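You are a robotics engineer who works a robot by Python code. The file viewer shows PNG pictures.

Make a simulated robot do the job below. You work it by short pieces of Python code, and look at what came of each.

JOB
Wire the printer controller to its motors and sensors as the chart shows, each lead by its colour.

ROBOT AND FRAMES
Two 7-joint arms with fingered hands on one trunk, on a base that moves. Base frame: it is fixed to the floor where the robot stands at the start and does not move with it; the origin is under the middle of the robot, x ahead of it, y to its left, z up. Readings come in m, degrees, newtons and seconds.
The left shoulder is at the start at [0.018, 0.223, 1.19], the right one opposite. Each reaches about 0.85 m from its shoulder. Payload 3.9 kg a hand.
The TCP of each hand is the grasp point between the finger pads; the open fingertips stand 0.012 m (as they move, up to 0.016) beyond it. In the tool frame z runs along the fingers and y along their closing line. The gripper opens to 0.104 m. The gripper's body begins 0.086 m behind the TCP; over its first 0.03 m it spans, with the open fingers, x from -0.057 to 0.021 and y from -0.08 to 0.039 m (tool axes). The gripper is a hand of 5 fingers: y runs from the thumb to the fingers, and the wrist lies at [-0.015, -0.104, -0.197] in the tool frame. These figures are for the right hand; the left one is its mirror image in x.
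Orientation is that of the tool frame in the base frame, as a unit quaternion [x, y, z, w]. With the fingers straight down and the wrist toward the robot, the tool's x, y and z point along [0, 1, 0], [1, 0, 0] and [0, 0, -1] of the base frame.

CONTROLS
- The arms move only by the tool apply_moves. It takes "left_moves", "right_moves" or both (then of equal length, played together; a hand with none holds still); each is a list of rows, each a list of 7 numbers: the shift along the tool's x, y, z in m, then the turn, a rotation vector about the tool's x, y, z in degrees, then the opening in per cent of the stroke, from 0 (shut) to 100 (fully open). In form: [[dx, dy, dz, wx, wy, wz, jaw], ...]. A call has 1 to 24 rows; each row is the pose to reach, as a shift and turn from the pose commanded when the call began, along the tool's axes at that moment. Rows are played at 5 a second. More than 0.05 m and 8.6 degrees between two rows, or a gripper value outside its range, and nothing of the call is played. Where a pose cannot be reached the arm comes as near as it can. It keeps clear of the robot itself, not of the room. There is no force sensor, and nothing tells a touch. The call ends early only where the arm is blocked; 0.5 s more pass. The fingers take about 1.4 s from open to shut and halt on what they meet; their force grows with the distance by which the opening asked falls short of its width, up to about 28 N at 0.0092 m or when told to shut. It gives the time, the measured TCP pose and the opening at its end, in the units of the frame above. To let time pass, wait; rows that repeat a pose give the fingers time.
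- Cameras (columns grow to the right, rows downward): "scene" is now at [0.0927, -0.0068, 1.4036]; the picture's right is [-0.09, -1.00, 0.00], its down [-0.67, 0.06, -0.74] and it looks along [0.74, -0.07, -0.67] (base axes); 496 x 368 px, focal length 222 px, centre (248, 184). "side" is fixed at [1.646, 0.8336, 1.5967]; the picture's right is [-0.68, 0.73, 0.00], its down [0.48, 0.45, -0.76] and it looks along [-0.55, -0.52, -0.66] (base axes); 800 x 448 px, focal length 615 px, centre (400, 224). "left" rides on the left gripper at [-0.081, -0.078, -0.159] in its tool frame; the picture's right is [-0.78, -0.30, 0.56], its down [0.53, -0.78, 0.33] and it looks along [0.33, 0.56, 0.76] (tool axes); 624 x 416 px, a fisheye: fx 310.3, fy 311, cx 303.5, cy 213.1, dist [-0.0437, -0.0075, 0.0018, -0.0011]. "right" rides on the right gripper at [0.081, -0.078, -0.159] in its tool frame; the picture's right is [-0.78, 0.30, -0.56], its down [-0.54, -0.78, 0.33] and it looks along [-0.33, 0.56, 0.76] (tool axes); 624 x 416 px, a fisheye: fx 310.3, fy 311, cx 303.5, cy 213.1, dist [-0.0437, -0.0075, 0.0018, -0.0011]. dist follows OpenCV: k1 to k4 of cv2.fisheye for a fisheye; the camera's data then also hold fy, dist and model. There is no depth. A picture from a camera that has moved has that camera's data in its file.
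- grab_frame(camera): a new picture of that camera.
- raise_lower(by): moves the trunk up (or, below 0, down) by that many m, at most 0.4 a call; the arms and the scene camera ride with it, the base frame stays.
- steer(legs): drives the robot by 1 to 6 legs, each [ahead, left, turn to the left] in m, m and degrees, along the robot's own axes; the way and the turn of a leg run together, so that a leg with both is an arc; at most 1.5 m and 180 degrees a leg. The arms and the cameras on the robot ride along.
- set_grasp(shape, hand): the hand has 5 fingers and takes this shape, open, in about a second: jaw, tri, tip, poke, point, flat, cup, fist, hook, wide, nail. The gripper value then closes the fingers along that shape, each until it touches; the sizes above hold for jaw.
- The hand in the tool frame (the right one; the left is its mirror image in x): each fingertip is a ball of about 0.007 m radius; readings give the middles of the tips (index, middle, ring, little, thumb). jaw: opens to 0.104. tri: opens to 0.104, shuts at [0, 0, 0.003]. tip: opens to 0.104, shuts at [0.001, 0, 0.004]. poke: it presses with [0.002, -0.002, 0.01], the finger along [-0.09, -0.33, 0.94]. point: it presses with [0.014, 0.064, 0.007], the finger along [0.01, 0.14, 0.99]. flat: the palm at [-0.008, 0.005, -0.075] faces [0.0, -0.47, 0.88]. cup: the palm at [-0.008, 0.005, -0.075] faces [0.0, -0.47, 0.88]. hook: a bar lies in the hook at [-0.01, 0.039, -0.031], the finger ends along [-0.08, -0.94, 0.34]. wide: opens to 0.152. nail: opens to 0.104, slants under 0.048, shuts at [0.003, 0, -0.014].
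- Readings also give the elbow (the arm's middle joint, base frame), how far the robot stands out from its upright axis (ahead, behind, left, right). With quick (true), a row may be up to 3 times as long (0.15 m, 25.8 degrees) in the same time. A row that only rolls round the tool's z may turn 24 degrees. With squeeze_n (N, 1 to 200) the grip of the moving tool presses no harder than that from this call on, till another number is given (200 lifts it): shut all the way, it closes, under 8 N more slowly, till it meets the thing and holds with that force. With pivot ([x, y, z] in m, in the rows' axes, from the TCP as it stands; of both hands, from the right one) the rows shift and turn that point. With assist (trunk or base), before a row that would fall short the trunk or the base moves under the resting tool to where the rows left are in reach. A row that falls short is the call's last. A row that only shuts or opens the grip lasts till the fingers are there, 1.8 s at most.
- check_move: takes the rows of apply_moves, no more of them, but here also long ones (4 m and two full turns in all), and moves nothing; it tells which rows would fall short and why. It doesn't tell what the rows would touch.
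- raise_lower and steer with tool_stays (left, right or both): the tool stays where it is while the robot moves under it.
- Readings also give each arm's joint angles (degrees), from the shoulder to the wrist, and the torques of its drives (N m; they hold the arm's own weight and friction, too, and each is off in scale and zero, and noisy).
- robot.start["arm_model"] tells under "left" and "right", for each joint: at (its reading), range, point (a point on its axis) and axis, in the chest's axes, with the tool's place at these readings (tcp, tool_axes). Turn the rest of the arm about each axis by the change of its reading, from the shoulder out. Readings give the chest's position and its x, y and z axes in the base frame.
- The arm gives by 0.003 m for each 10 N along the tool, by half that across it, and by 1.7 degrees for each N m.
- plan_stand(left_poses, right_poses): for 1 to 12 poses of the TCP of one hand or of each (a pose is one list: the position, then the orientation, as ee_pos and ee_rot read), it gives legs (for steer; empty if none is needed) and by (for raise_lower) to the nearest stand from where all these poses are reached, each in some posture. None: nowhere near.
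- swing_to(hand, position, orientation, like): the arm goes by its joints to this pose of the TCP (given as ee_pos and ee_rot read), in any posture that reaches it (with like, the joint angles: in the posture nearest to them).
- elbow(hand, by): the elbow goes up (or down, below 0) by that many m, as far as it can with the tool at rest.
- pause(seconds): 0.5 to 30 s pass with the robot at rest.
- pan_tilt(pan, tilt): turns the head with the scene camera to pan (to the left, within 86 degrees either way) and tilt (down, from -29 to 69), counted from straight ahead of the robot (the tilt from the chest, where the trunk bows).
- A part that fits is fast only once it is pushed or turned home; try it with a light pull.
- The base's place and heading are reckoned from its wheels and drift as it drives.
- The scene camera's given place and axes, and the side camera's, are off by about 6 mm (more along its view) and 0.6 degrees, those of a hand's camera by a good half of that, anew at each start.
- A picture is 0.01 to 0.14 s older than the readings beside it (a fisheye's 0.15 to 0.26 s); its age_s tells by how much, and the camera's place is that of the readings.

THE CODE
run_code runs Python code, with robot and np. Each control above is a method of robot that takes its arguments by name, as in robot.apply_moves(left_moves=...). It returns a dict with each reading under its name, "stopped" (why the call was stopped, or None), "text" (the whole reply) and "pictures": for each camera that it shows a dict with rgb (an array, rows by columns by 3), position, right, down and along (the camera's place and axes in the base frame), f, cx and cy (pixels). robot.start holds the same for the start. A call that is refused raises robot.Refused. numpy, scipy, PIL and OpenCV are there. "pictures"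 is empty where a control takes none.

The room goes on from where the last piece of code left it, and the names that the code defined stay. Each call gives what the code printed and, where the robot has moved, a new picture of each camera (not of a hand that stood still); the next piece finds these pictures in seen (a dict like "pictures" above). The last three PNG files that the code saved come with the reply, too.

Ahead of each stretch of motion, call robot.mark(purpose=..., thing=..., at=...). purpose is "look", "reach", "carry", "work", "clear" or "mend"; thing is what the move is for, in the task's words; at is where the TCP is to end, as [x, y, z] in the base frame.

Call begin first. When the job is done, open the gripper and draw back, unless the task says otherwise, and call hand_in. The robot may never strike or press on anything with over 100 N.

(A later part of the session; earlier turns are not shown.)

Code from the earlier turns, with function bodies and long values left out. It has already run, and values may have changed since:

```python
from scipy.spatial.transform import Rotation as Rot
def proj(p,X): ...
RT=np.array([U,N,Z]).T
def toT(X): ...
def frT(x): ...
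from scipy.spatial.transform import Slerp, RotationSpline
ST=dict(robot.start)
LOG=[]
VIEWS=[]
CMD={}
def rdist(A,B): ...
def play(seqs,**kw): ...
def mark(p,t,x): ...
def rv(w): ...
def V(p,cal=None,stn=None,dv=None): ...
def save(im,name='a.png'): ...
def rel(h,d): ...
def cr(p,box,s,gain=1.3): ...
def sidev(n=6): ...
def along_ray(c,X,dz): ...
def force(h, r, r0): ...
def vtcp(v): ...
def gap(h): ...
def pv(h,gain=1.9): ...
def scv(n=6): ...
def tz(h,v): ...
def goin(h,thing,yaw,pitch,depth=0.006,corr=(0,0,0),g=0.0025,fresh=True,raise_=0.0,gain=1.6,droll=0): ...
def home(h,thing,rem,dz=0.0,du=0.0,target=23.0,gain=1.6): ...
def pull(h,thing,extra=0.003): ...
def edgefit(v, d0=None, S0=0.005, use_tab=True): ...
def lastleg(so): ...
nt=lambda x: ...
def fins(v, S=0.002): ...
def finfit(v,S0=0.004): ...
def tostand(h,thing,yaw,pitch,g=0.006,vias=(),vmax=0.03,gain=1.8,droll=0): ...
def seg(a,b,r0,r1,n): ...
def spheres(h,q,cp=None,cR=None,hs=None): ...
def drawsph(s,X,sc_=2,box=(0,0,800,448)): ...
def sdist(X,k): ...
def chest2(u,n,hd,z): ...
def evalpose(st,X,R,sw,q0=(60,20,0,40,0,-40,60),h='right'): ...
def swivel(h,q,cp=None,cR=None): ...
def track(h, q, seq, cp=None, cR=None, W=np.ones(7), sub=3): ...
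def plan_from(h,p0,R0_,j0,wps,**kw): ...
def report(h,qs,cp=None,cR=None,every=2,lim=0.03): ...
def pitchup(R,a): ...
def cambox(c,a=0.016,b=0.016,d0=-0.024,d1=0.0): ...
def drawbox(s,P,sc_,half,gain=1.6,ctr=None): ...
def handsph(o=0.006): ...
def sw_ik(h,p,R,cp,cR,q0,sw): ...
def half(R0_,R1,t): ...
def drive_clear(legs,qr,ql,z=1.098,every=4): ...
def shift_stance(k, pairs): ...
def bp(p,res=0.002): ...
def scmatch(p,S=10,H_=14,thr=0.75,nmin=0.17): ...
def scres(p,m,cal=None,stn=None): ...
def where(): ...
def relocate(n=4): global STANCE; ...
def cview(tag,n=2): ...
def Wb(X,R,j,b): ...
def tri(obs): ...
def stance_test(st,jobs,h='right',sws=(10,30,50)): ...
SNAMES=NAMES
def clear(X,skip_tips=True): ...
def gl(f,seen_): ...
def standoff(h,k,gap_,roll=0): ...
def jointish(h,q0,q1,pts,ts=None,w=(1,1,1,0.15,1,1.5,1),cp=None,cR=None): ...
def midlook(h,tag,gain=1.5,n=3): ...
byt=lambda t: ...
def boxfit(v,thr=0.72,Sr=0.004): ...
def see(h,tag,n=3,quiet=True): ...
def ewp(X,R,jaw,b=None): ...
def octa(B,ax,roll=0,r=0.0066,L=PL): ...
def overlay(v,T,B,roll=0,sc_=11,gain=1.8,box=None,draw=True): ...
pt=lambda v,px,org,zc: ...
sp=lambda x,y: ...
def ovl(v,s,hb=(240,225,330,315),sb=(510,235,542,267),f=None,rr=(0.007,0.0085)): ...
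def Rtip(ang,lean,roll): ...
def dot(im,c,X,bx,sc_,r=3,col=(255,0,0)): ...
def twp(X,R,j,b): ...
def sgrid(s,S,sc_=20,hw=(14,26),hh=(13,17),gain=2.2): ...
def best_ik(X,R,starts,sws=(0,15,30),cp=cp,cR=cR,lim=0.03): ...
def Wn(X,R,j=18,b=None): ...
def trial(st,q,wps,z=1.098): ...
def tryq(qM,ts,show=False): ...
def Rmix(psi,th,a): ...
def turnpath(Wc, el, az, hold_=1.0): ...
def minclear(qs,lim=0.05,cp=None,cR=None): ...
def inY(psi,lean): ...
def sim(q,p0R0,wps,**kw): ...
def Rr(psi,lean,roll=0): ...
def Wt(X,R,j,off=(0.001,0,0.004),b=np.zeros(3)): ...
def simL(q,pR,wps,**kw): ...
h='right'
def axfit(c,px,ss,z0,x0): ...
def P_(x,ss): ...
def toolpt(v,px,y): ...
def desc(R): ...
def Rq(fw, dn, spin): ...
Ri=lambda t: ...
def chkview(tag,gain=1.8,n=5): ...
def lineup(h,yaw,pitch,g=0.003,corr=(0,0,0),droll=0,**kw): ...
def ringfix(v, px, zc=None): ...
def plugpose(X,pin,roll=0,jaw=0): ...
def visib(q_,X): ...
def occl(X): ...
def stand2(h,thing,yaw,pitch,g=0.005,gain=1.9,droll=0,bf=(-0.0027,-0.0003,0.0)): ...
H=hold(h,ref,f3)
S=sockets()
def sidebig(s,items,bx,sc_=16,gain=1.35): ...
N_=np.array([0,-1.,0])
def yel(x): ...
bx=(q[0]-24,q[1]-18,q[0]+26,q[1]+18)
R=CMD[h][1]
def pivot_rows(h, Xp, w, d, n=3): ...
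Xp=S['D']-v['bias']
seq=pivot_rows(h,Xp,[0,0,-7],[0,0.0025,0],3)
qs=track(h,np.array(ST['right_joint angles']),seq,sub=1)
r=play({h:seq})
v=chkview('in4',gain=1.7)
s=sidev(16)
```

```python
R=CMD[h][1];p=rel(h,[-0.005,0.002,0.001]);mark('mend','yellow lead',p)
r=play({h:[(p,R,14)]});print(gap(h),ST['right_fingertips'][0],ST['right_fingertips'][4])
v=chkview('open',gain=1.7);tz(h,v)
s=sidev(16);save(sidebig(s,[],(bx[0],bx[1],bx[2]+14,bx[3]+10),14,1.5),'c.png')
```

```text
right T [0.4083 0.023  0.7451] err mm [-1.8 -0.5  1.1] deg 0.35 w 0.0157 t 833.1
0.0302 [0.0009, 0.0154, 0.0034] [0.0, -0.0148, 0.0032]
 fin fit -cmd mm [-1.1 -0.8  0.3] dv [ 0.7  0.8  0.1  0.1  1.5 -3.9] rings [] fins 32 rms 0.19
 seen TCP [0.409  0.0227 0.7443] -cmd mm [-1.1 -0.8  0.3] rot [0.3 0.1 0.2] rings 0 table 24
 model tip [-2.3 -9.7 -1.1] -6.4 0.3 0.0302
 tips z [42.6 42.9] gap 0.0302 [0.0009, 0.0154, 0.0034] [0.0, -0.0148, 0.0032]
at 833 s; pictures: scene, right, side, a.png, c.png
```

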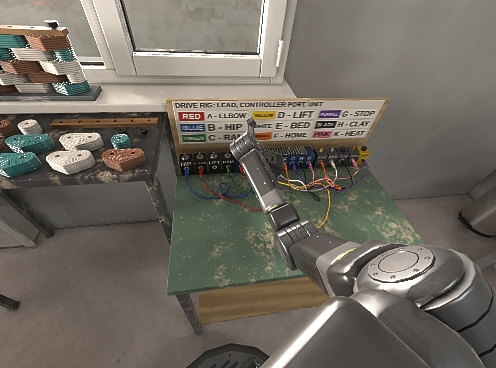

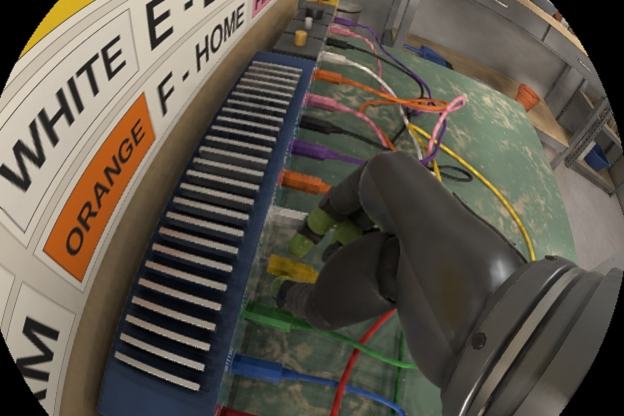

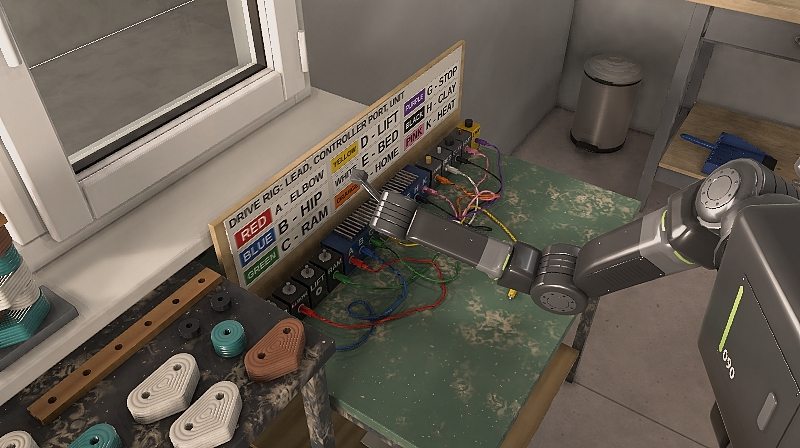

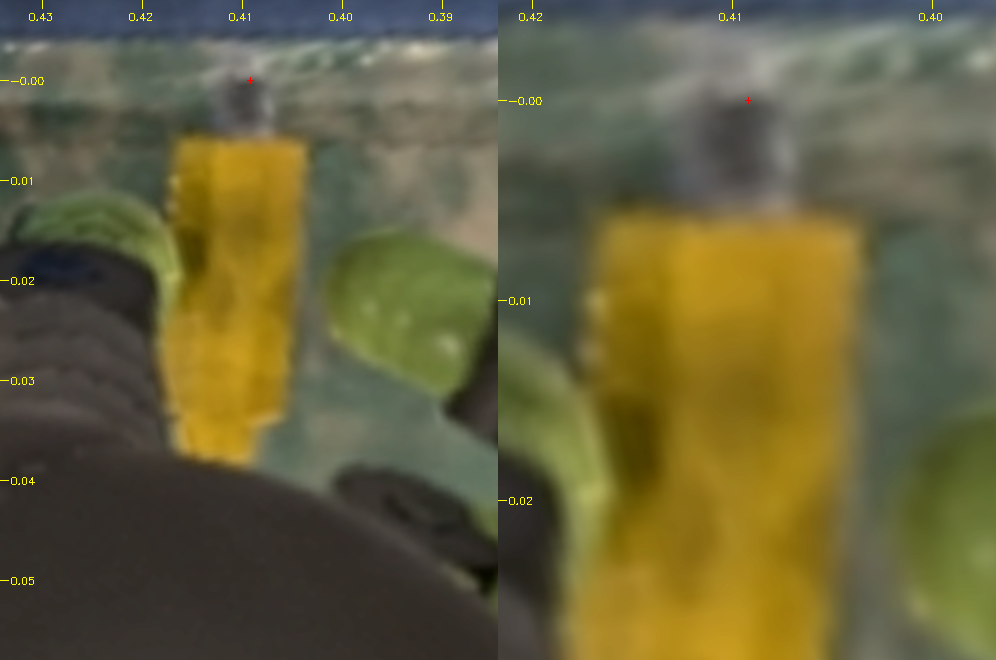

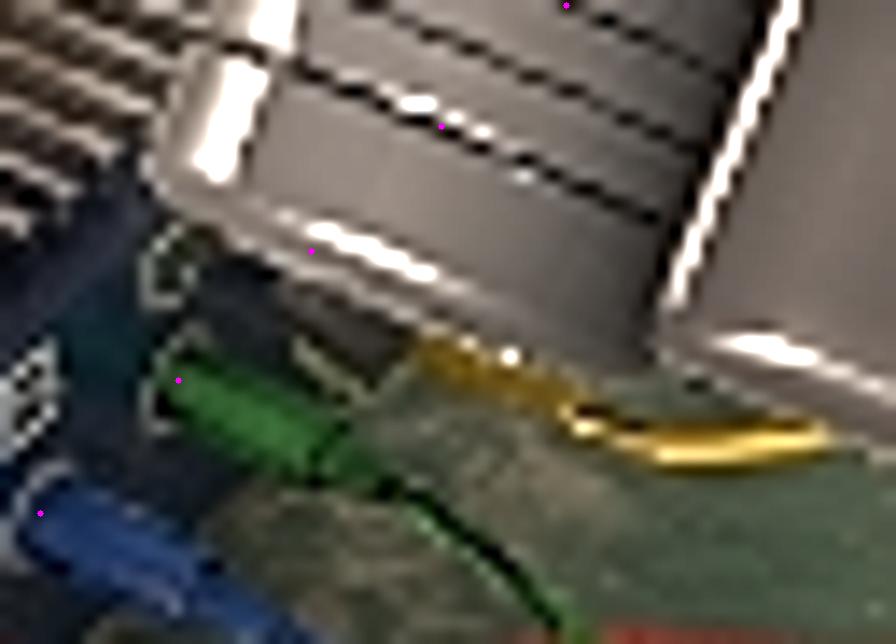

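```python
c=V(v);Sk=S['D']
Fp=np.array([Sk[0]+0.025-240e-4,-0.008+138e-4,Sk[2]]);Rp_=np.array([Sk[0]+0.025-220e-4,-0.008+417e-4,Sk[2]])
bx2=(bx[0],bx[1],bx[2]+14,bx[3]+10);ims=[]
for pit in(4,9,14,19):
    B=along_ray(c,Fp,-0.0065*np.sin(np.radians(pit)));E=along_ray(c,Rp_,-0.035*np.sin(np.radians(pit)));ax=(B-E)/np.linalg.norm(B-E)
    print(pit,'len',np.linalg.norm(B-E).round(4),'yaw',np.degrees(np.arctan2(ax[0],-ax[1])).round(1),'axis at face',((B+ax*0.0057/abs(ax[1])-Sk)*1000).round(1))
    ims.append(sidebig(s,[(B,ax)],(bx[0]+10,bx[1]+12,bx[2]+12,bx[3]+4),11,1.6))
save(np.vstack([np.hstack(ims[:2]),np.hstack(ims[2:])]),'a.png')
sc=scv(16);q=proj(V(sc),Sk).round().astype(int);save(cr(sc,(q[0]-25,q[1]-20,q[0]+25,q[1]+30),14,1.4),'b.png')
```

```text
4 len 0.0283 yaw -2.5 axis at face [ 0.6  0.1 -0.1]
9 len 0.0288 yaw -0.5 axis at face [ 0.5  0.  -0.1]
14 len 0.0296 yaw 1.5 axis at face [ 0.5  0.  -0.2]
19 len 0.0306 yaw 3.3 axis at face [ 0.5 -0.  -0.3]
at 833 s; pictures: a.png, b.png
```

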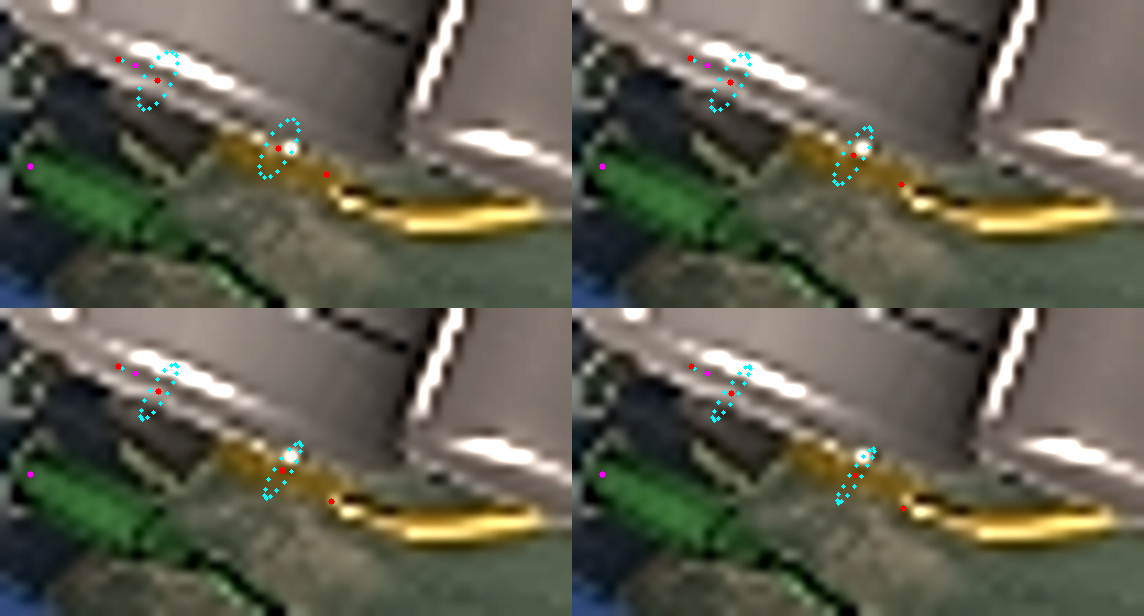

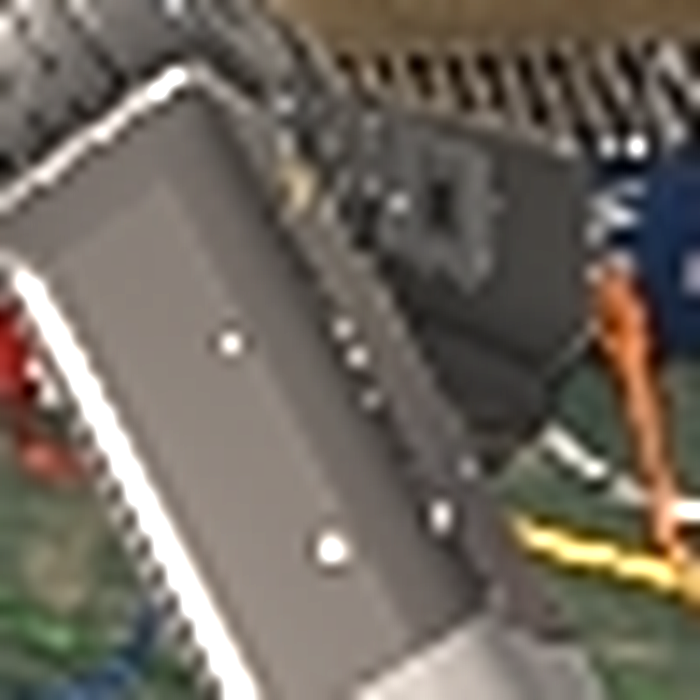

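```python
L=[x[1] for x in LOG if isinstance(x[1],dict) and 'right_ee_pos' in x[1] and 690<x[1].get('time_s',0)<810]
vv={round(x['st']['time_s'],1):x for x in VIEWS if x['cam']=='right' and 'st' in x}
r0=None
for r in L:
    t=round(r['time_s'],1);x=vv.get(t);tag=x.get('tag') if x else ''
    if tag and 'stand' in tag or r0 is None: r0=r
    p=toT(np.array(r['right_ee_pos'])) if x is None else vtcp(x)[0];ft=np.array(r['right_fingertips'])
    if p[1]<0.06 and p[1]>-0.02 and t>740: print(t,tag,p.round(4),'F',force('right',r,r0),'gap',round(np.linalg.norm(ft[0]-ft[4]),4),'shear',round(ft[0,0]-ft[4,0],4),None if x is None else (x['bias']*1000).round(1))
```

```text
747.6 Astand [0.5053 0.028  0.729 ] F [0. 0. 0.] gap 0.0222 shear 0.0006 [-3.3 -0.7 -0.3]
749.0 in2 [0.5074 0.0205 0.73  ] F [-0.  -7.4 -0.3] gap 0.0224 shear 0.003 [-2.9  2.2 -0.1]
750.0 Aback [0.5068 0.0244 0.7285] F [-0.1  0.4  0.5] gap 0.0214 shear 0.0028 [-1.5 -0.9  0.2]
750.5 Anear [0.5064 0.0243 0.7281] F [-1.6 -1.6 -0.9] gap 0.0225 shear 0.004 [-2.3  1.8  0.2]
751.6 Ain [0.5055 0.0188 0.7283] F [ 0.1 -5.9 -2.4] gap 0.0217 shear 0.0042 [-2.5  1.8  0.5]
753.0 Ain2 [0.505  0.0166 0.7305] F [ 2.2 -4.2  0.1] gap 0.0223 shear 0.0051 [-3.7  0.4  0.7]
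754.1 Aback2 [0.5076 0.0228 0.7297] F [-0.8 -0.2  0.1] gap 0.0223 shear 0.0051 [-1.1 -1.  -0.2]
755.1 Aline [0.5074 0.0245 0.7307] F [0.2 1.  1.2] gap 0.0223 shear 0.0036 [-0.3 -1.   0.4]
755.9 Aline2 [0.5059 0.0255 0.7304] F [ 0.1 -0.   0.4] gap 0.0223 shear 0.0036 [-1.8 -0.1  0.4]
757.2 Ain3 [0.5089 0.018  0.7309] F [ 0.6 -3.5  1. ] gap 0.0222 shear 0.0033 [-0.9  0.9  0.9]
758.5  [0.5071 0.0088 0.7309] F [  1.4 -16.    0.6] gap 0.0202 shear 0.0034 None
759.2 push [0.5073 0.0069 0.7298] F [  2.3 -24.6  -0.3] gap 0.0228 shear 0.0048 [-2.2  8.4 -0.2]
760.1 pull [0.5066 0.0089 0.7296] F [2.8 5.9 3.7] gap 0.0214 shear 0.003 [-2.9 -3.8 -0.5]
761.6  [0.508  0.0105 0.7304] F [-0.5  0.8  0.3] gap 0.0352 shear 0.0005 None
774.7 RAMmid [0.5712 0.0483 0.7282] F [-1.1 -1.8 -1.8] gap 0.0235 shear 0.0013 [-2.3 -0.1 -0.1]
776.3 RAMstand [0.5605 0.0301 0.7296] F [0. 0. 0.] gap 0.0235 shear 0.0013 [-1.3  0.8  1. ]
781.2 in2 [0.5582 0.0223 0.7287] F [-0.2 -6.1 -0.1] gap 0.0238 shear 0.0033 [-2.   2.8  0.6]
783.1 in [0.5593 0.0214 0.7305] F [-0.4 -6.2 -0.1] gap 0.0235 shear 0.0014 [-2.5  1.9  0.2]
784.4 RAMback [0.558  0.0254 0.7309] F [0.1 1.2 1.1] gap 0.0228 shear -0.0001 [-2.1 -0.1  0.5]
787.1 in [0.5585 0.0225 0.731 ] F [ 0.2 -1.3  1.4] gap 0.0228 shear -0.0001 [-2.9  0.4  0.6]
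788.9 in [0.5579 0.0209 0.7257] F [ 0.2 -2.9  0.4] gap 0.0228 shear -0.0001 [-2.3  0.3 -0.4]
789.6 in [0.5573 0.0197 0.7256] F [ 0.8 -7.1  0.3] gap 0.0222 shear 0.0013 [-3.   2.1 -1.3]
790.6  [0.5582 0.0115 0.7287] F [  1.5 -16.7   1. ] gap 0.0206 shear 0.0037 None
791.1 push [0.5589 0.0098 0.7289] F [  1.4 -23.5   0.1] gap 0.022 shear 0.0047 [-2.6  8.6 -1. ]
792.0 pull [0.5594 0.0105 0.7298] F [1.7 5.9 4.7] gap 0.0202 shear 0.0025 [-2.1 -4.4 -0.1]
792.8  [0.5585 0.0122 0.7298] F [0.6 1.7 1.2] gap 0.0285 shear 0.0018 None
803.5 ELBOWmid [0.671  0.0584 0.736 ] F [ 0.6 -0.3 -0.9] gap 0.0234 shear -0.0005 [-2.2 -0.8 -0.2]
805.1 ELBOWstand [0.6673 0.033  0.7282] F [0. 0. 0.] gap 0.0234 shear -0.0005 [-1.5  2.8 -0.4]
806.3 in [0.6661 0.0215 0.7269] F [ 0.2 -4.1 -0.7] gap 0.0227 shear 0.0021 [-1.9  2.1 -1. ]
807.5  [0.6663 0.0116 0.7286] F [  0.7 -16.   -1. ] gap 0.0214 shear 0.0033 None
808.2 push [0.6671 0.011  0.7275] F [  0.7 -23.6  -1.9] gap 0.0212 shear 0.0044 [-0.9 10.1 -1.4]
809.3 pull [0.6668 0.0135 0.7282] F [-1.9  5.2  1.8] gap 0.0217 shear 0.0029 [-1.1 -2.2 -1. ]
at 833 s; pictures: none, as the robot has not moved
```

```python
TP=np.array([0.001,0.0,0.0034]);Rn=Rtip(-93,37,5)
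X=Sk+[0.0006,0.027,-0.0033];b=np.array([-0.0012,-0.0015,0.0005])
pn=frT(X-b)-Rn@TP
print((RT.T@CMD[h][1]).round(3),(RT.T@Rn).round(3),rdist(Rn,CMD[h][1]))
p0,R0=CMD[h];x0=p0+R0@TP;x1=pn+Rn@TP;sl=Slerp([0,1],Rot.from_matrix([R0,Rn]));seq=[]
for t,tz_ in((0.4,0.05),(0.8,0.45),(1,0.85),(1,1)):
    x=x0+(x1-x0)*t;x[2]=x0[2]+(x1[2]-x0[2])*tz_;Ri=sl(t).as_matrix();seq.append((x-Ri@TP,Ri,14))
qs=track(h,np.array(ST['right_joint angles']),seq,sub=1);print(minclear(qs,0.03),qs[-1].round())
Xs=spheres(h,qs[-1]);print([(SNAMES[i],Xs[i].round(3).tolist()) for i in range(17,26)])
```

```text
[[-0.117 -0.992 -0.039]
 [-0.882  0.122 -0.455]
 [ 0.456 -0.019 -0.89 ]] [[-0.094 -0.995  0.038]
 [-0.795  0.052 -0.605]
 [ 0.6   -0.087 -0.796]] 11.152883420734371
{'boxes': (0.013, 'thumb', 0)} [ 28.  17.   7.  85. -29. -91. 120.]
[('fing', [0.399, 0.067, 0.759, 0.009]), ('fing', [0.375, 0.076, 0.767, 0.01]), ('fing', [0.384, 0.095, 0.794, 0.012]), ('fing', [0.4, 0.083, 0.752, 0.009]), ('fing', [0.377, 0.091, 0.759, 0.01]), ('fing', [0.386, 0.111, 0.786, 0.012]), ('fing', [0.402, 0.098, 0.747, 0.009]), ('fing', [0.378, 0.106, 0.754, 0.01]), ('fing', [0.387, 0.125, 0.781, 0.012])]
at 833 s; pictures: none, as the robot has not moved
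```

```python
mark('mend','yellow lead',seq[-1][0]);r=play({h:seq});print(gap(h))
v=chkview('regrip',gain=1.7);tz(h,v);p_,R_=vtcp(v)
for i in(0,4): print(((p_+R_@np.array(ST['right_fingertips'][i])-Sk)*1000).round(1))
s=sidev(16);save(sidebig(s,[],bx2,14,1.5),'c.png')
```

```text
right T [0.4084 0.0314 0.738 ] err mm [-2.5  0.1  0.9] deg 0.2 w 0.0155 t 834.3
0.0302
 fin fit -cmd mm [-1.7  0.3  1.3] dv [ 0.7  1.1  0.   1.6  1.5 -0.3] rings [] fins 32 rms 0.2
 seen TCP [0.4093 0.0316 0.7384] -cmd mm [-1.7  0.3  1.3] rot [ 0.2  0.1 -0.1] rings 0 table 70
 model tip [ 0.  -1.5 -1.1] -3.6 10.2 0.0302
 tips z [36.1 38.3] gap 0.0302 [0.0009, 0.0154, 0.0034] [0.0, -0.0148, 0.0032]
[-15.2  29.7  -3.9]
[14.9 28.9 -1.7]
at 834 s; pictures: scene, right, side, a.png, c.png
```

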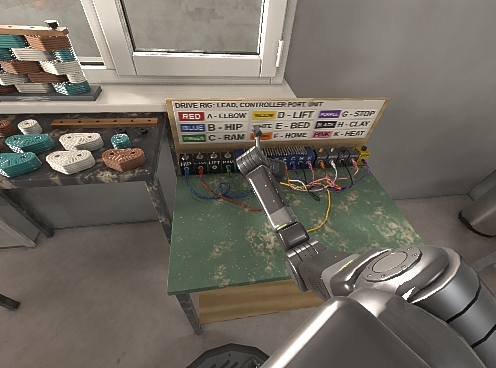

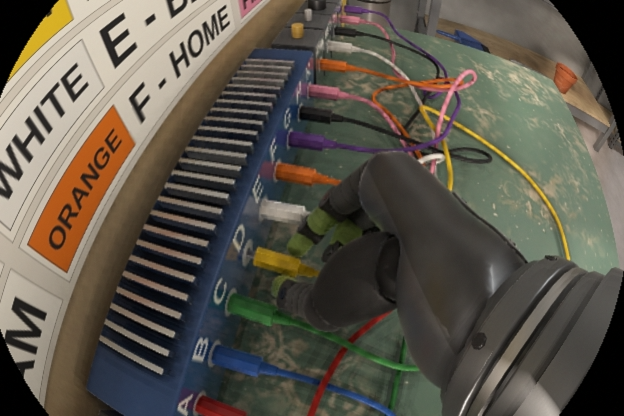

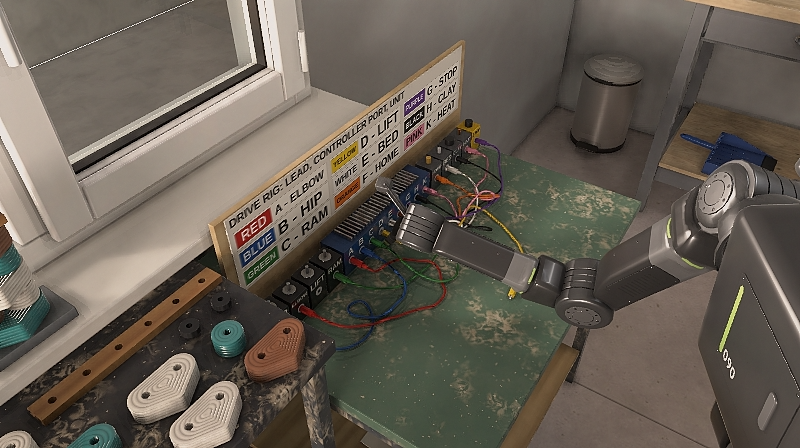

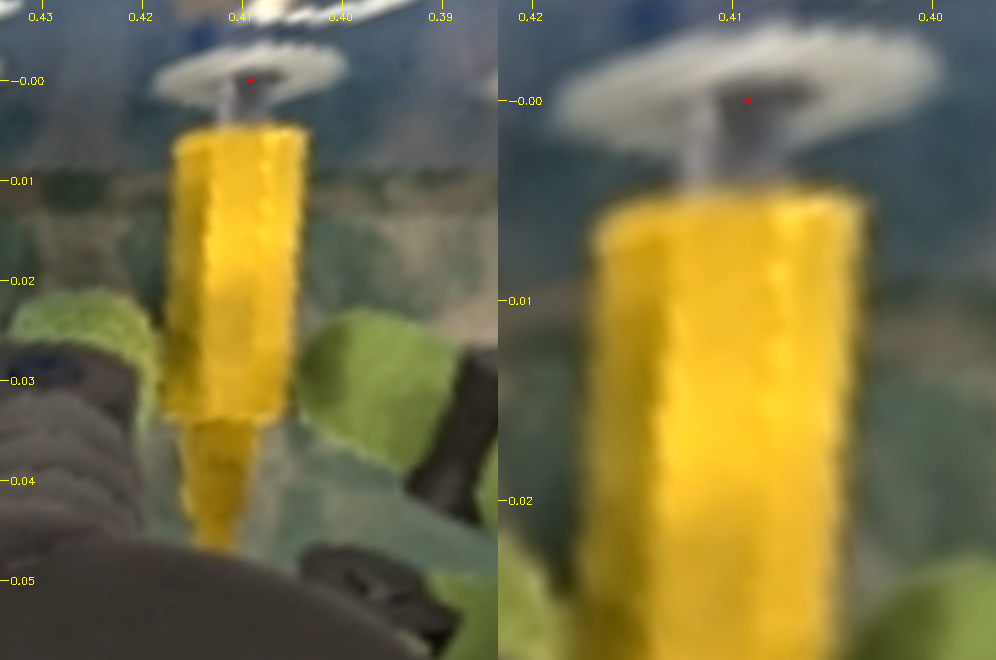

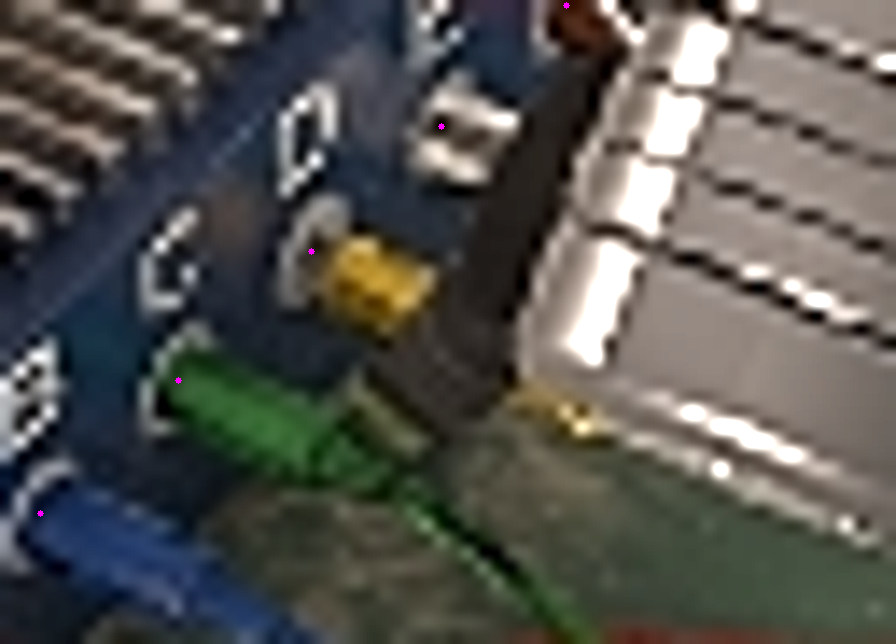

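```python
R=CMD[h][1];p=rel(h,[0,-0.0015,0.0]);r0=dict(ST);mark('mend','yellow lead',p)
r=play({h:[(p,R,0)]},squeeze_n=5);print(gap(h),force(h,r,r0),ST['right_fingertips'][0],ST['right_fingertips'][4])
v=chkview('regrip2',gain=1.7);tz(h,v);p_,R_=vtcp(v)
for i in(0,4): print(((p_+R_@np.array(ST['right_fingertips'][i])-Sk)*1000).round(1))
s=sidev(16);save(sidebig(s,[],bx2,14,1.5),'c.png')
```

```text
right T [0.4087 0.0313 0.7383] err mm [-2.3  1.4  1.2] deg 0.35 w 0.0061 t 835.6
0.0232 [ 1.5 -3.3  0.4] [0.0013, 0.012, 0.0048] [0.0001, -0.0111, 0.0028]
 fin fit -cmd mm [-1.4  0.4  0.5] dv [ 1.9  0.3  0.4 -0.4 -0.3 -2. ] rings [] fins 32 rms 0.18
 seen TCP [0.4095 0.0302 0.7377] -cmd mm [-1.4  0.4  0.5] rot [ 0.2  0.1 -0.1] rings 0 table 84
 model tip [ 0.3 -2.9 -1.9] -3.6 10.2 0.0232
 tips z [34.8 37.6] gap 0.0232 [0.0013, 0.012, 0.0048] [0.0001, -0.0111, 0.0028]
[-11.5  26.9  -5.2]
[11.5 27.9 -2.4]
at 836 s; pictures: scene, right, side, a.png, c.png
```

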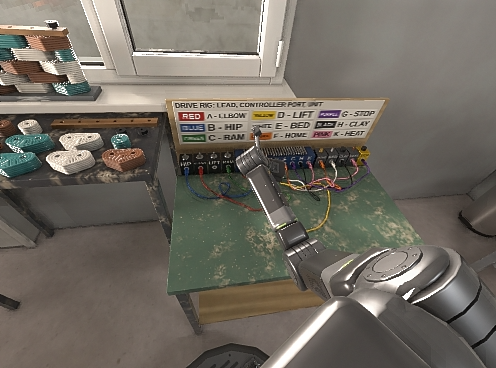

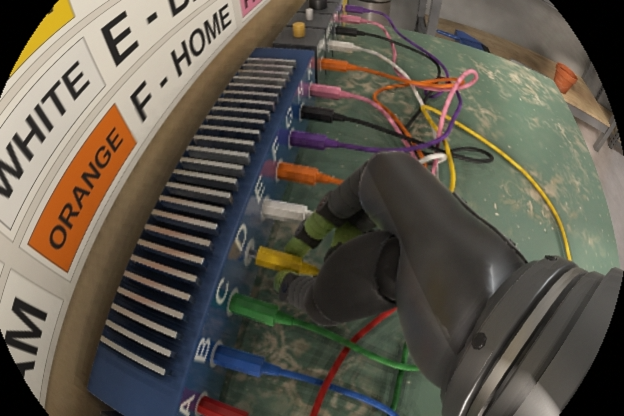

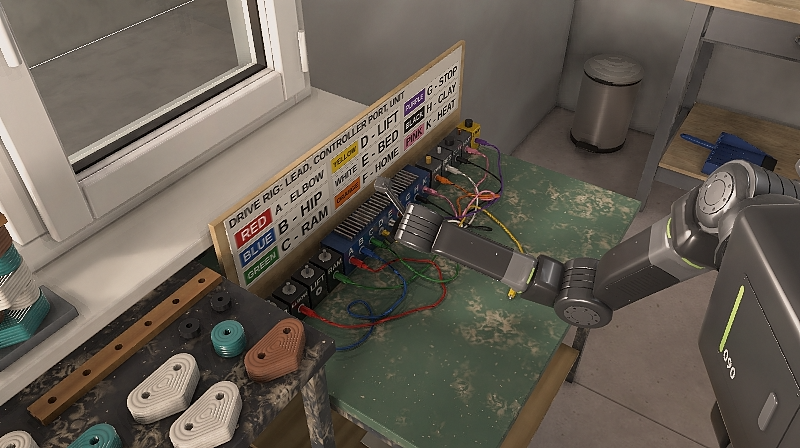

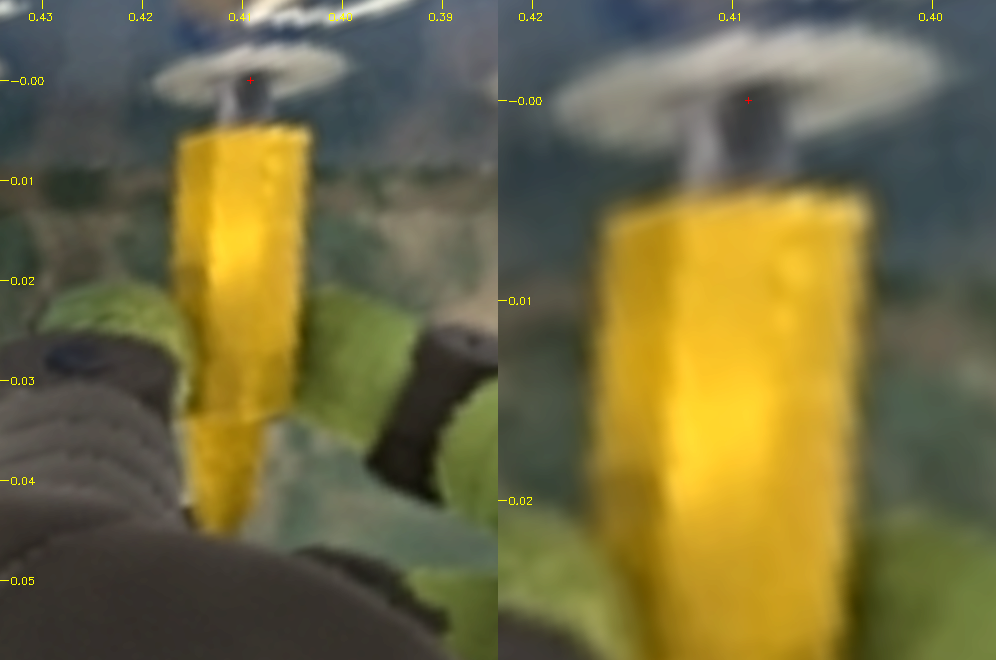

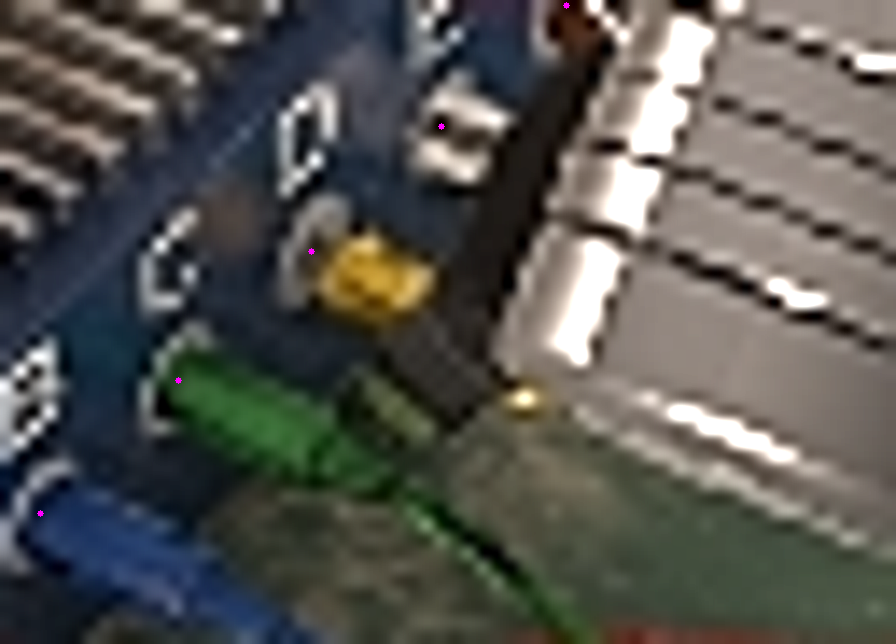

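```python
Xp=Sk-v['bias']
seq=pivot_rows(h,Xp,[8,0,0],[0.0018,-0.0005,0.0003],3);qs=track(h,np.array(ST['right_joint angles']),seq,sub=1);print(minclear(qs,0.03),qs[-1].round())
mark('mend','yellow lead',seq[-1][0]);r=play({h:seq},squeeze_n=13);print(gap(h),ST['right_fingertips'][0],ST['right_fingertips'][4])
v=chkview('level',gain=1.7);tz(h,v);p_,R_=vtcp(v)
for i in(0,4): print(((p_+R_@np.array(ST['right_fingertips'][i])-Sk)*1000).round(1))
s=sidev(20);save(np.hstack([sidebig(s,[(Sk+[0,0.0055,0],N_)],bx,14,1.5),sidebig(s,[],bx,14,1.5)]),'c.png')
```

```text
{'boxes': (0.016, 'thumb', 1)} [ 33.  18.   7.  80. -28. -96. 113.]
 right T [0.4097 0.0309 0.7427] err mm [-3.1  1.7  1.1] deg 0.19 w 0.0062 t 836.6
0.0223 [0.0039, 0.0125, 0.0047] [0.001, -0.0096, 0.0036]
 fin fit -cmd mm [-2.4  1.2 -0.1] dv [  2.8   3.4  -0.7   9.2 -12.8   9.5] rings [] fins 34 rms 0.25
 seen TCP [0.4103 0.0304 0.7416] -cmd mm [-2.4  1.2 -0.1] rot [-0.9  0.1 -0.2] rings 0 table 52
 model tip [ 1.  -2.4 -2. ] -3.6 3.2 0.0223
 tips z [39.6 40.9] gap 0.0223 [0.0039, 0.0125, 0.0047] [0.001, -0.0096, 0.0036]
[-11.5  25.5  -0.4]
[10.7 27.1  0.9]
at 837 s; pictures: scene, right, side, a.png, c.png
```

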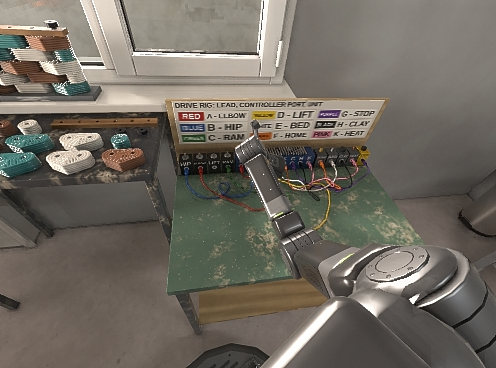

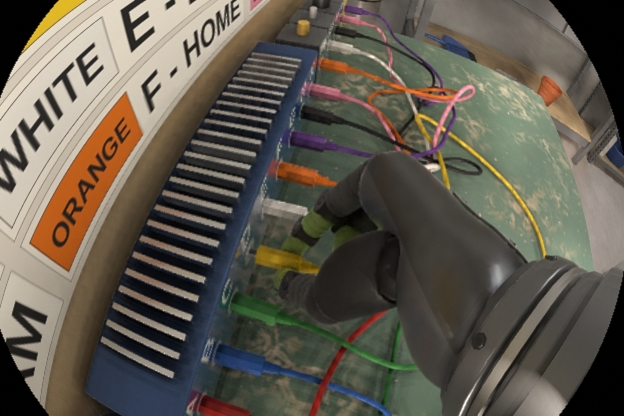

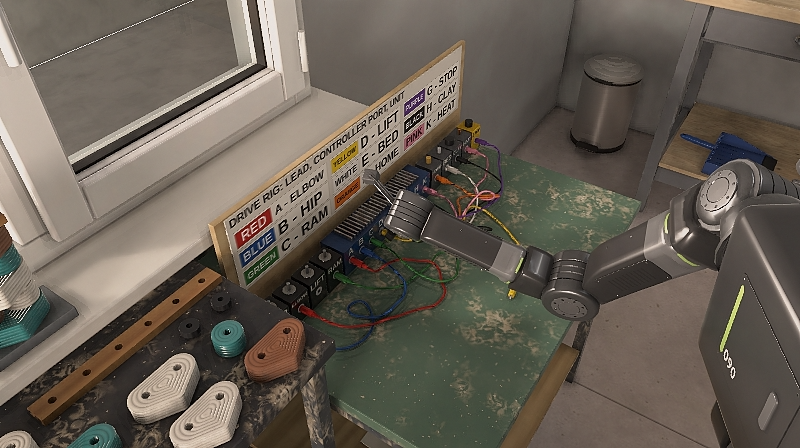

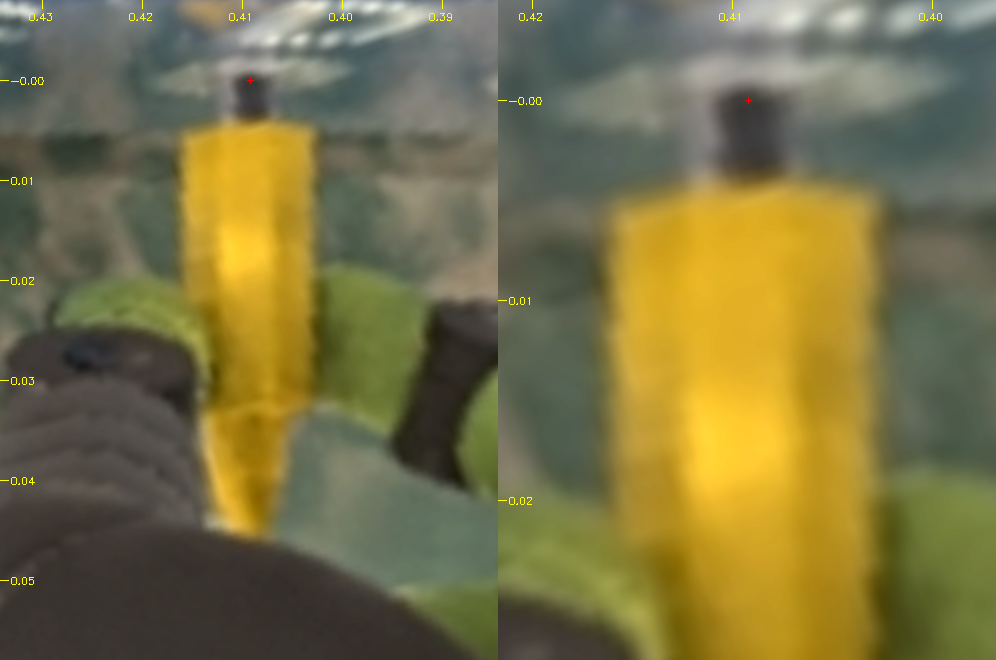

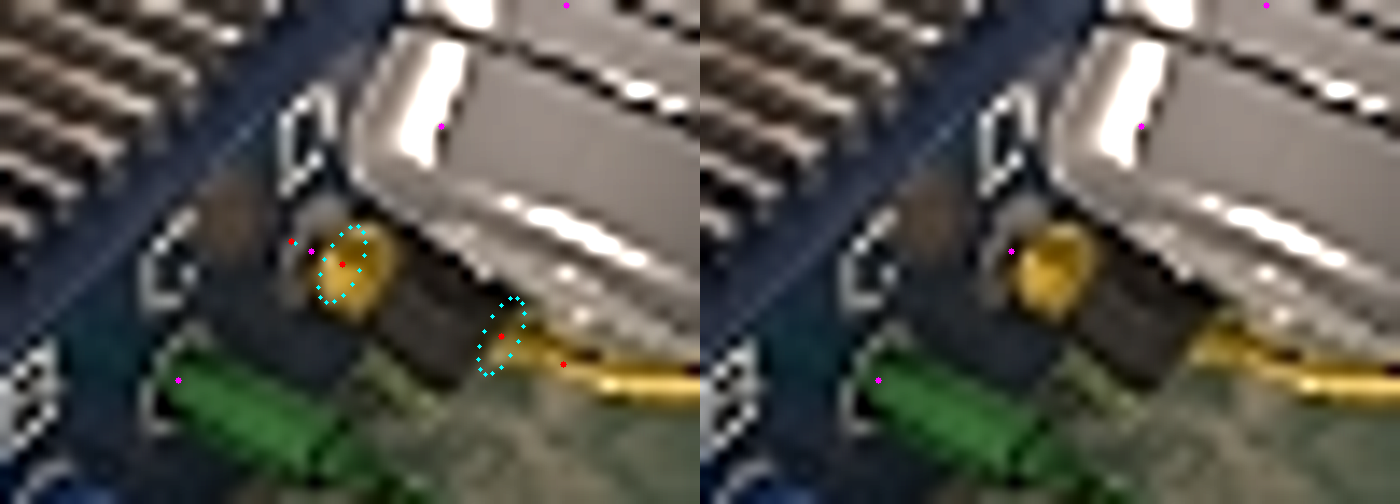

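```python
R=CMD[h][1];H['r0']=dict(ST);mark('work','press yellow lead home',rel(h,[0.002,-0.016,-0.001]))
r=play({h:[(rel(h,[0.0019*t,-d,-0.0008*t]),R,0) for t,d in((0.4,0.0025),(0.8,0.006),(1,0.009))]},squeeze_n=20);H['F']=force(h,r,H['r0']);print(H['F'],gap(h),ST['right_fingertips'][0],ST['right_fingertips'][4])
v=chkview('in5',gain=1.7);tz(h,v)
s=sidev(16);save(np.hstack([sidebig(s,[(Sk+[0,0.002,0],N_)],bx,14,1.5),sidebig(s,[],bx,14,1.5)]),'c.png')
```

```text
right T [0.4101 0.0226 0.7418] err mm [-4.5  2.4  1. ] deg 0.34 w 0.0058 t 837.7
[ 0.5 -5.5 -0.2] 0.021 [0.0007, 0.0119, 0.004] [-0.0001, -0.009, 0.0021]
 fin fit -cmd mm [-3.3  3.3  1. ] dv [ 1.5 -0.  -0.9 -1.6  0.3  0.1] rings [] fins 34 rms 0.15
 seen TCP [0.4113 0.0235 0.7418] -cmd mm [-3.3  3.3  1. ] rot [ 0.2  0.  -0.3] rings 0 table 52
 model tip [ 2.  -9.2 -2.4] -3.8 2.2 0.021
 tips z [38.9 41.8] gap 0.021 [0.0007, 0.0119, 0.004] [-0.0001, -0.009, 0.0021]
at 838 s; pictures: scene, right, side, a.png, c.png
```

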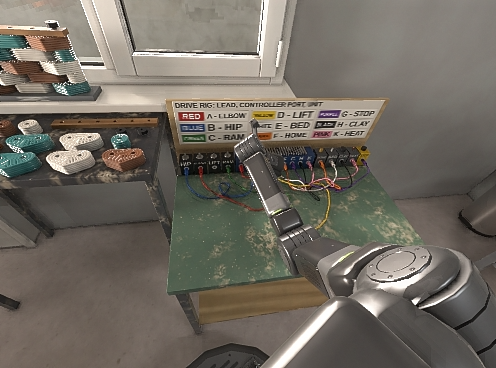

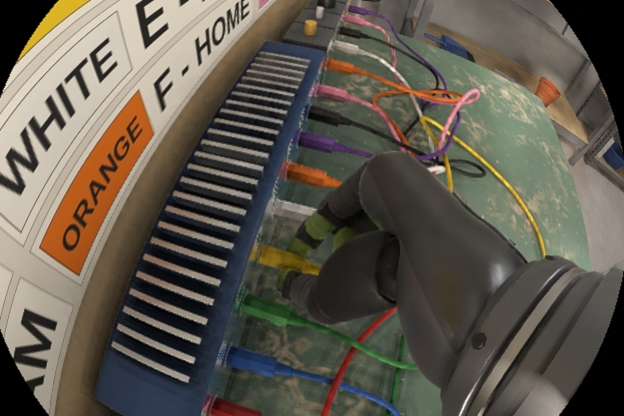

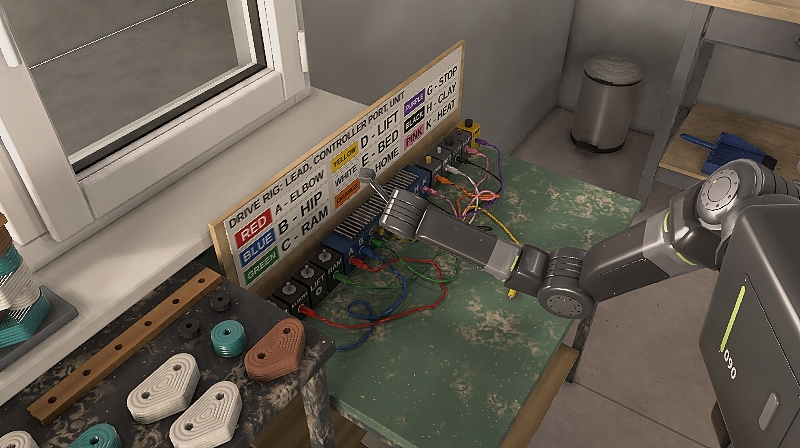

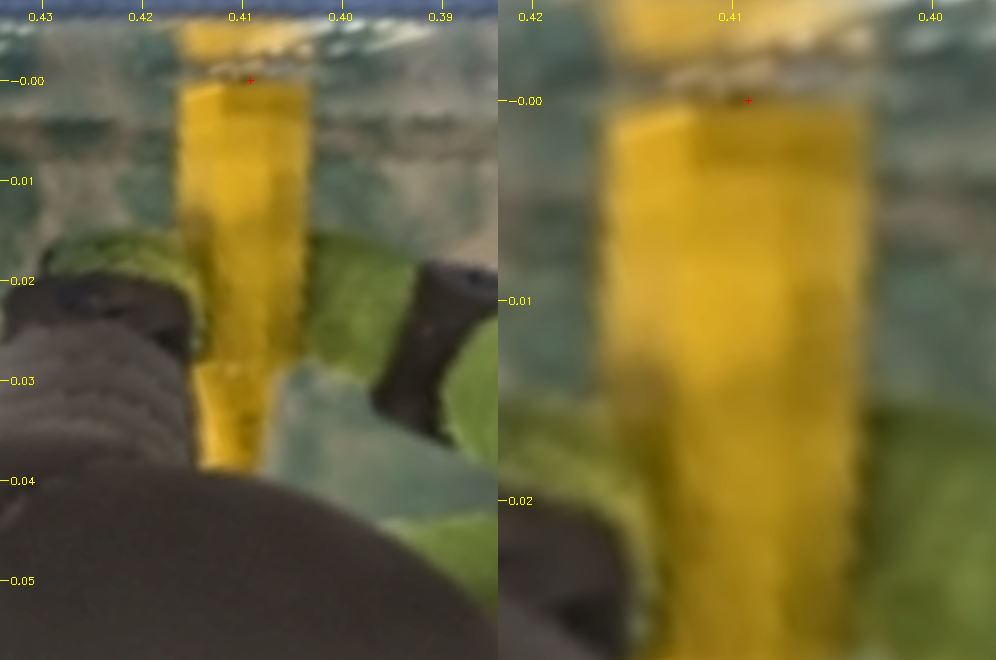

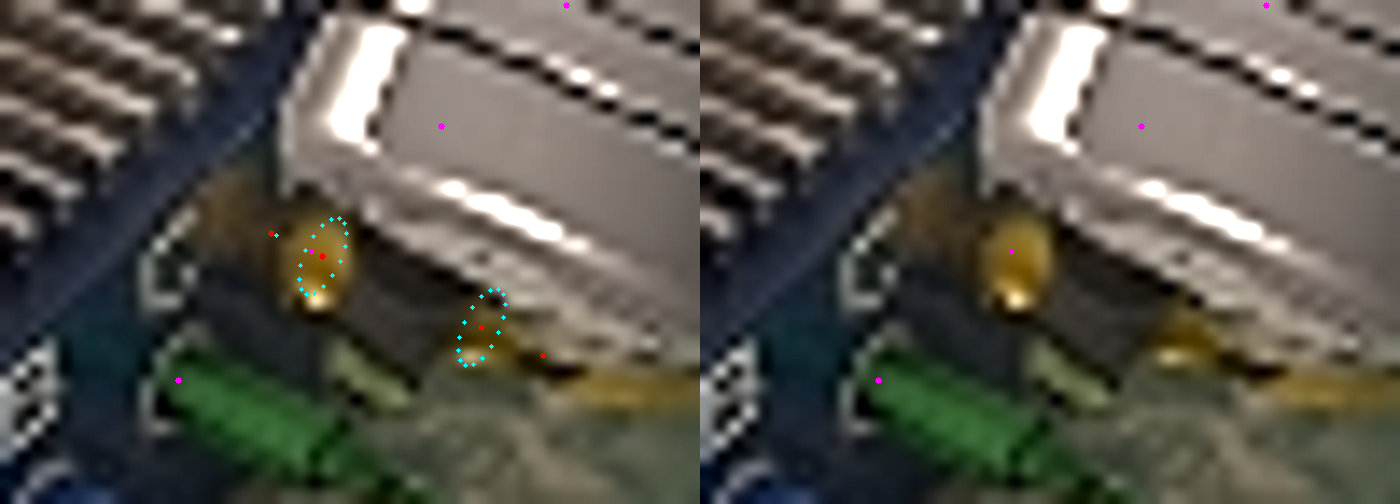

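```python
im=home(h,'yellow lead',0.0003,dz=-0.0005,du=0.0008,target=20.5,gain=1.7);print(ST['right_fingertips'][0],ST['right_fingertips'][4]);save(im,'a.png')
```

```text
right T [0.4098 0.0209 0.7421] err mm [-5.7  6.8  1.8] deg 0.67 w 0.0051 t 838.5
 force [  1.3 -15.6  -1.5] gap 0.0218
 right T [0.4099 0.0176 0.7416] err mm [-5.6  7.2  1.3] deg 0.74 w 0.0046 t 839.1
 force [  0.2 -18.9  -1.7] gap 0.0211
 fin fit -cmd mm [-3.6  7.8  1.2] dv [ 1.5  0.3 -0.3  0.6  1.5 -4.1] rings [] fins 34 rms 0.14
 seen TCP [0.4119 0.0182 0.7415] -cmd mm [-3.6  7.8  1.2] rot [ 0.6 -0.  -0.5] rings 0 table 49
[-0.0003, 0.0131, 0.0047] [-0.0048, -0.0072, 0.0009]
at 839 s; pictures: scene, right, side, a.png
```

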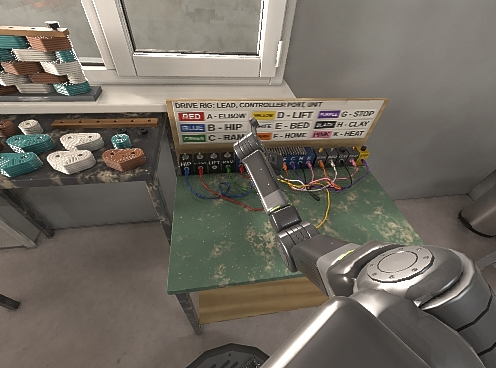

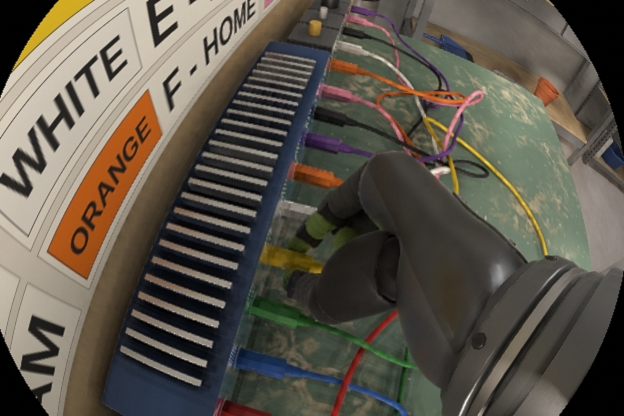

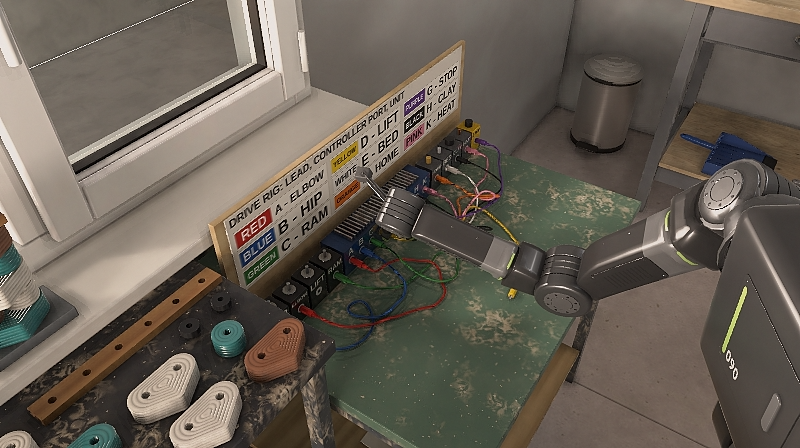

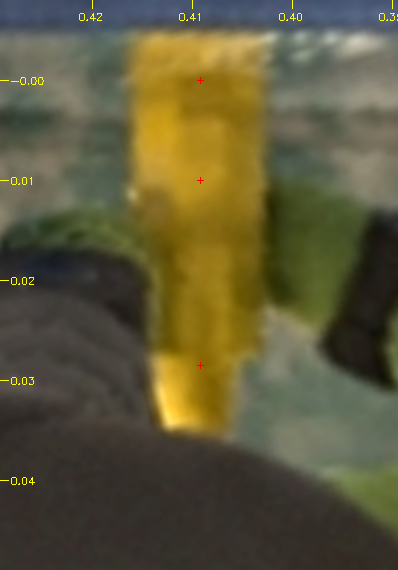

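```python
R=CMD[h][1];d_=np.array([-0.003,0.0130,0.0012]);mark('work','light pull on yellow lead',rel(h,d_))
r=play({h:[(rel(h,d_*t),R,0) for t in(.45,.8,1)]});print(' pull force',force(h,r,H['r0']),'gap',gap(h),ST['right_fingertips'][0],ST['right_fingertips'][4]);H['v']=see(h,'pull',3);save(pv(h,1.7),'a.png')
```

```text
right T [0.4102 0.0209 0.7426] err mm [-2.3 -2.5  1.1] deg 0.06 w 0.0048 t 840.0
 pull force [-1.5  5.3  2.1] gap 0.0209 [0.0016, 0.0128, 0.0052] [-0.0034, -0.0073, 0.0022]
 fin fit -cmd mm [-0.5 -3.5 -0.2] dv [ 0.4  1.4  0.5  0.1  3.2 -1.8] rings [] fins 34 rms 0.13
 seen TCP [0.4119 0.0199 0.7413] -cmd mm [-0.5 -3.5 -0.2] rot [ 0.1 -0.1 -0.2] rings 0 table 47
at 840 s; pictures: scene, right, side, a.png
```

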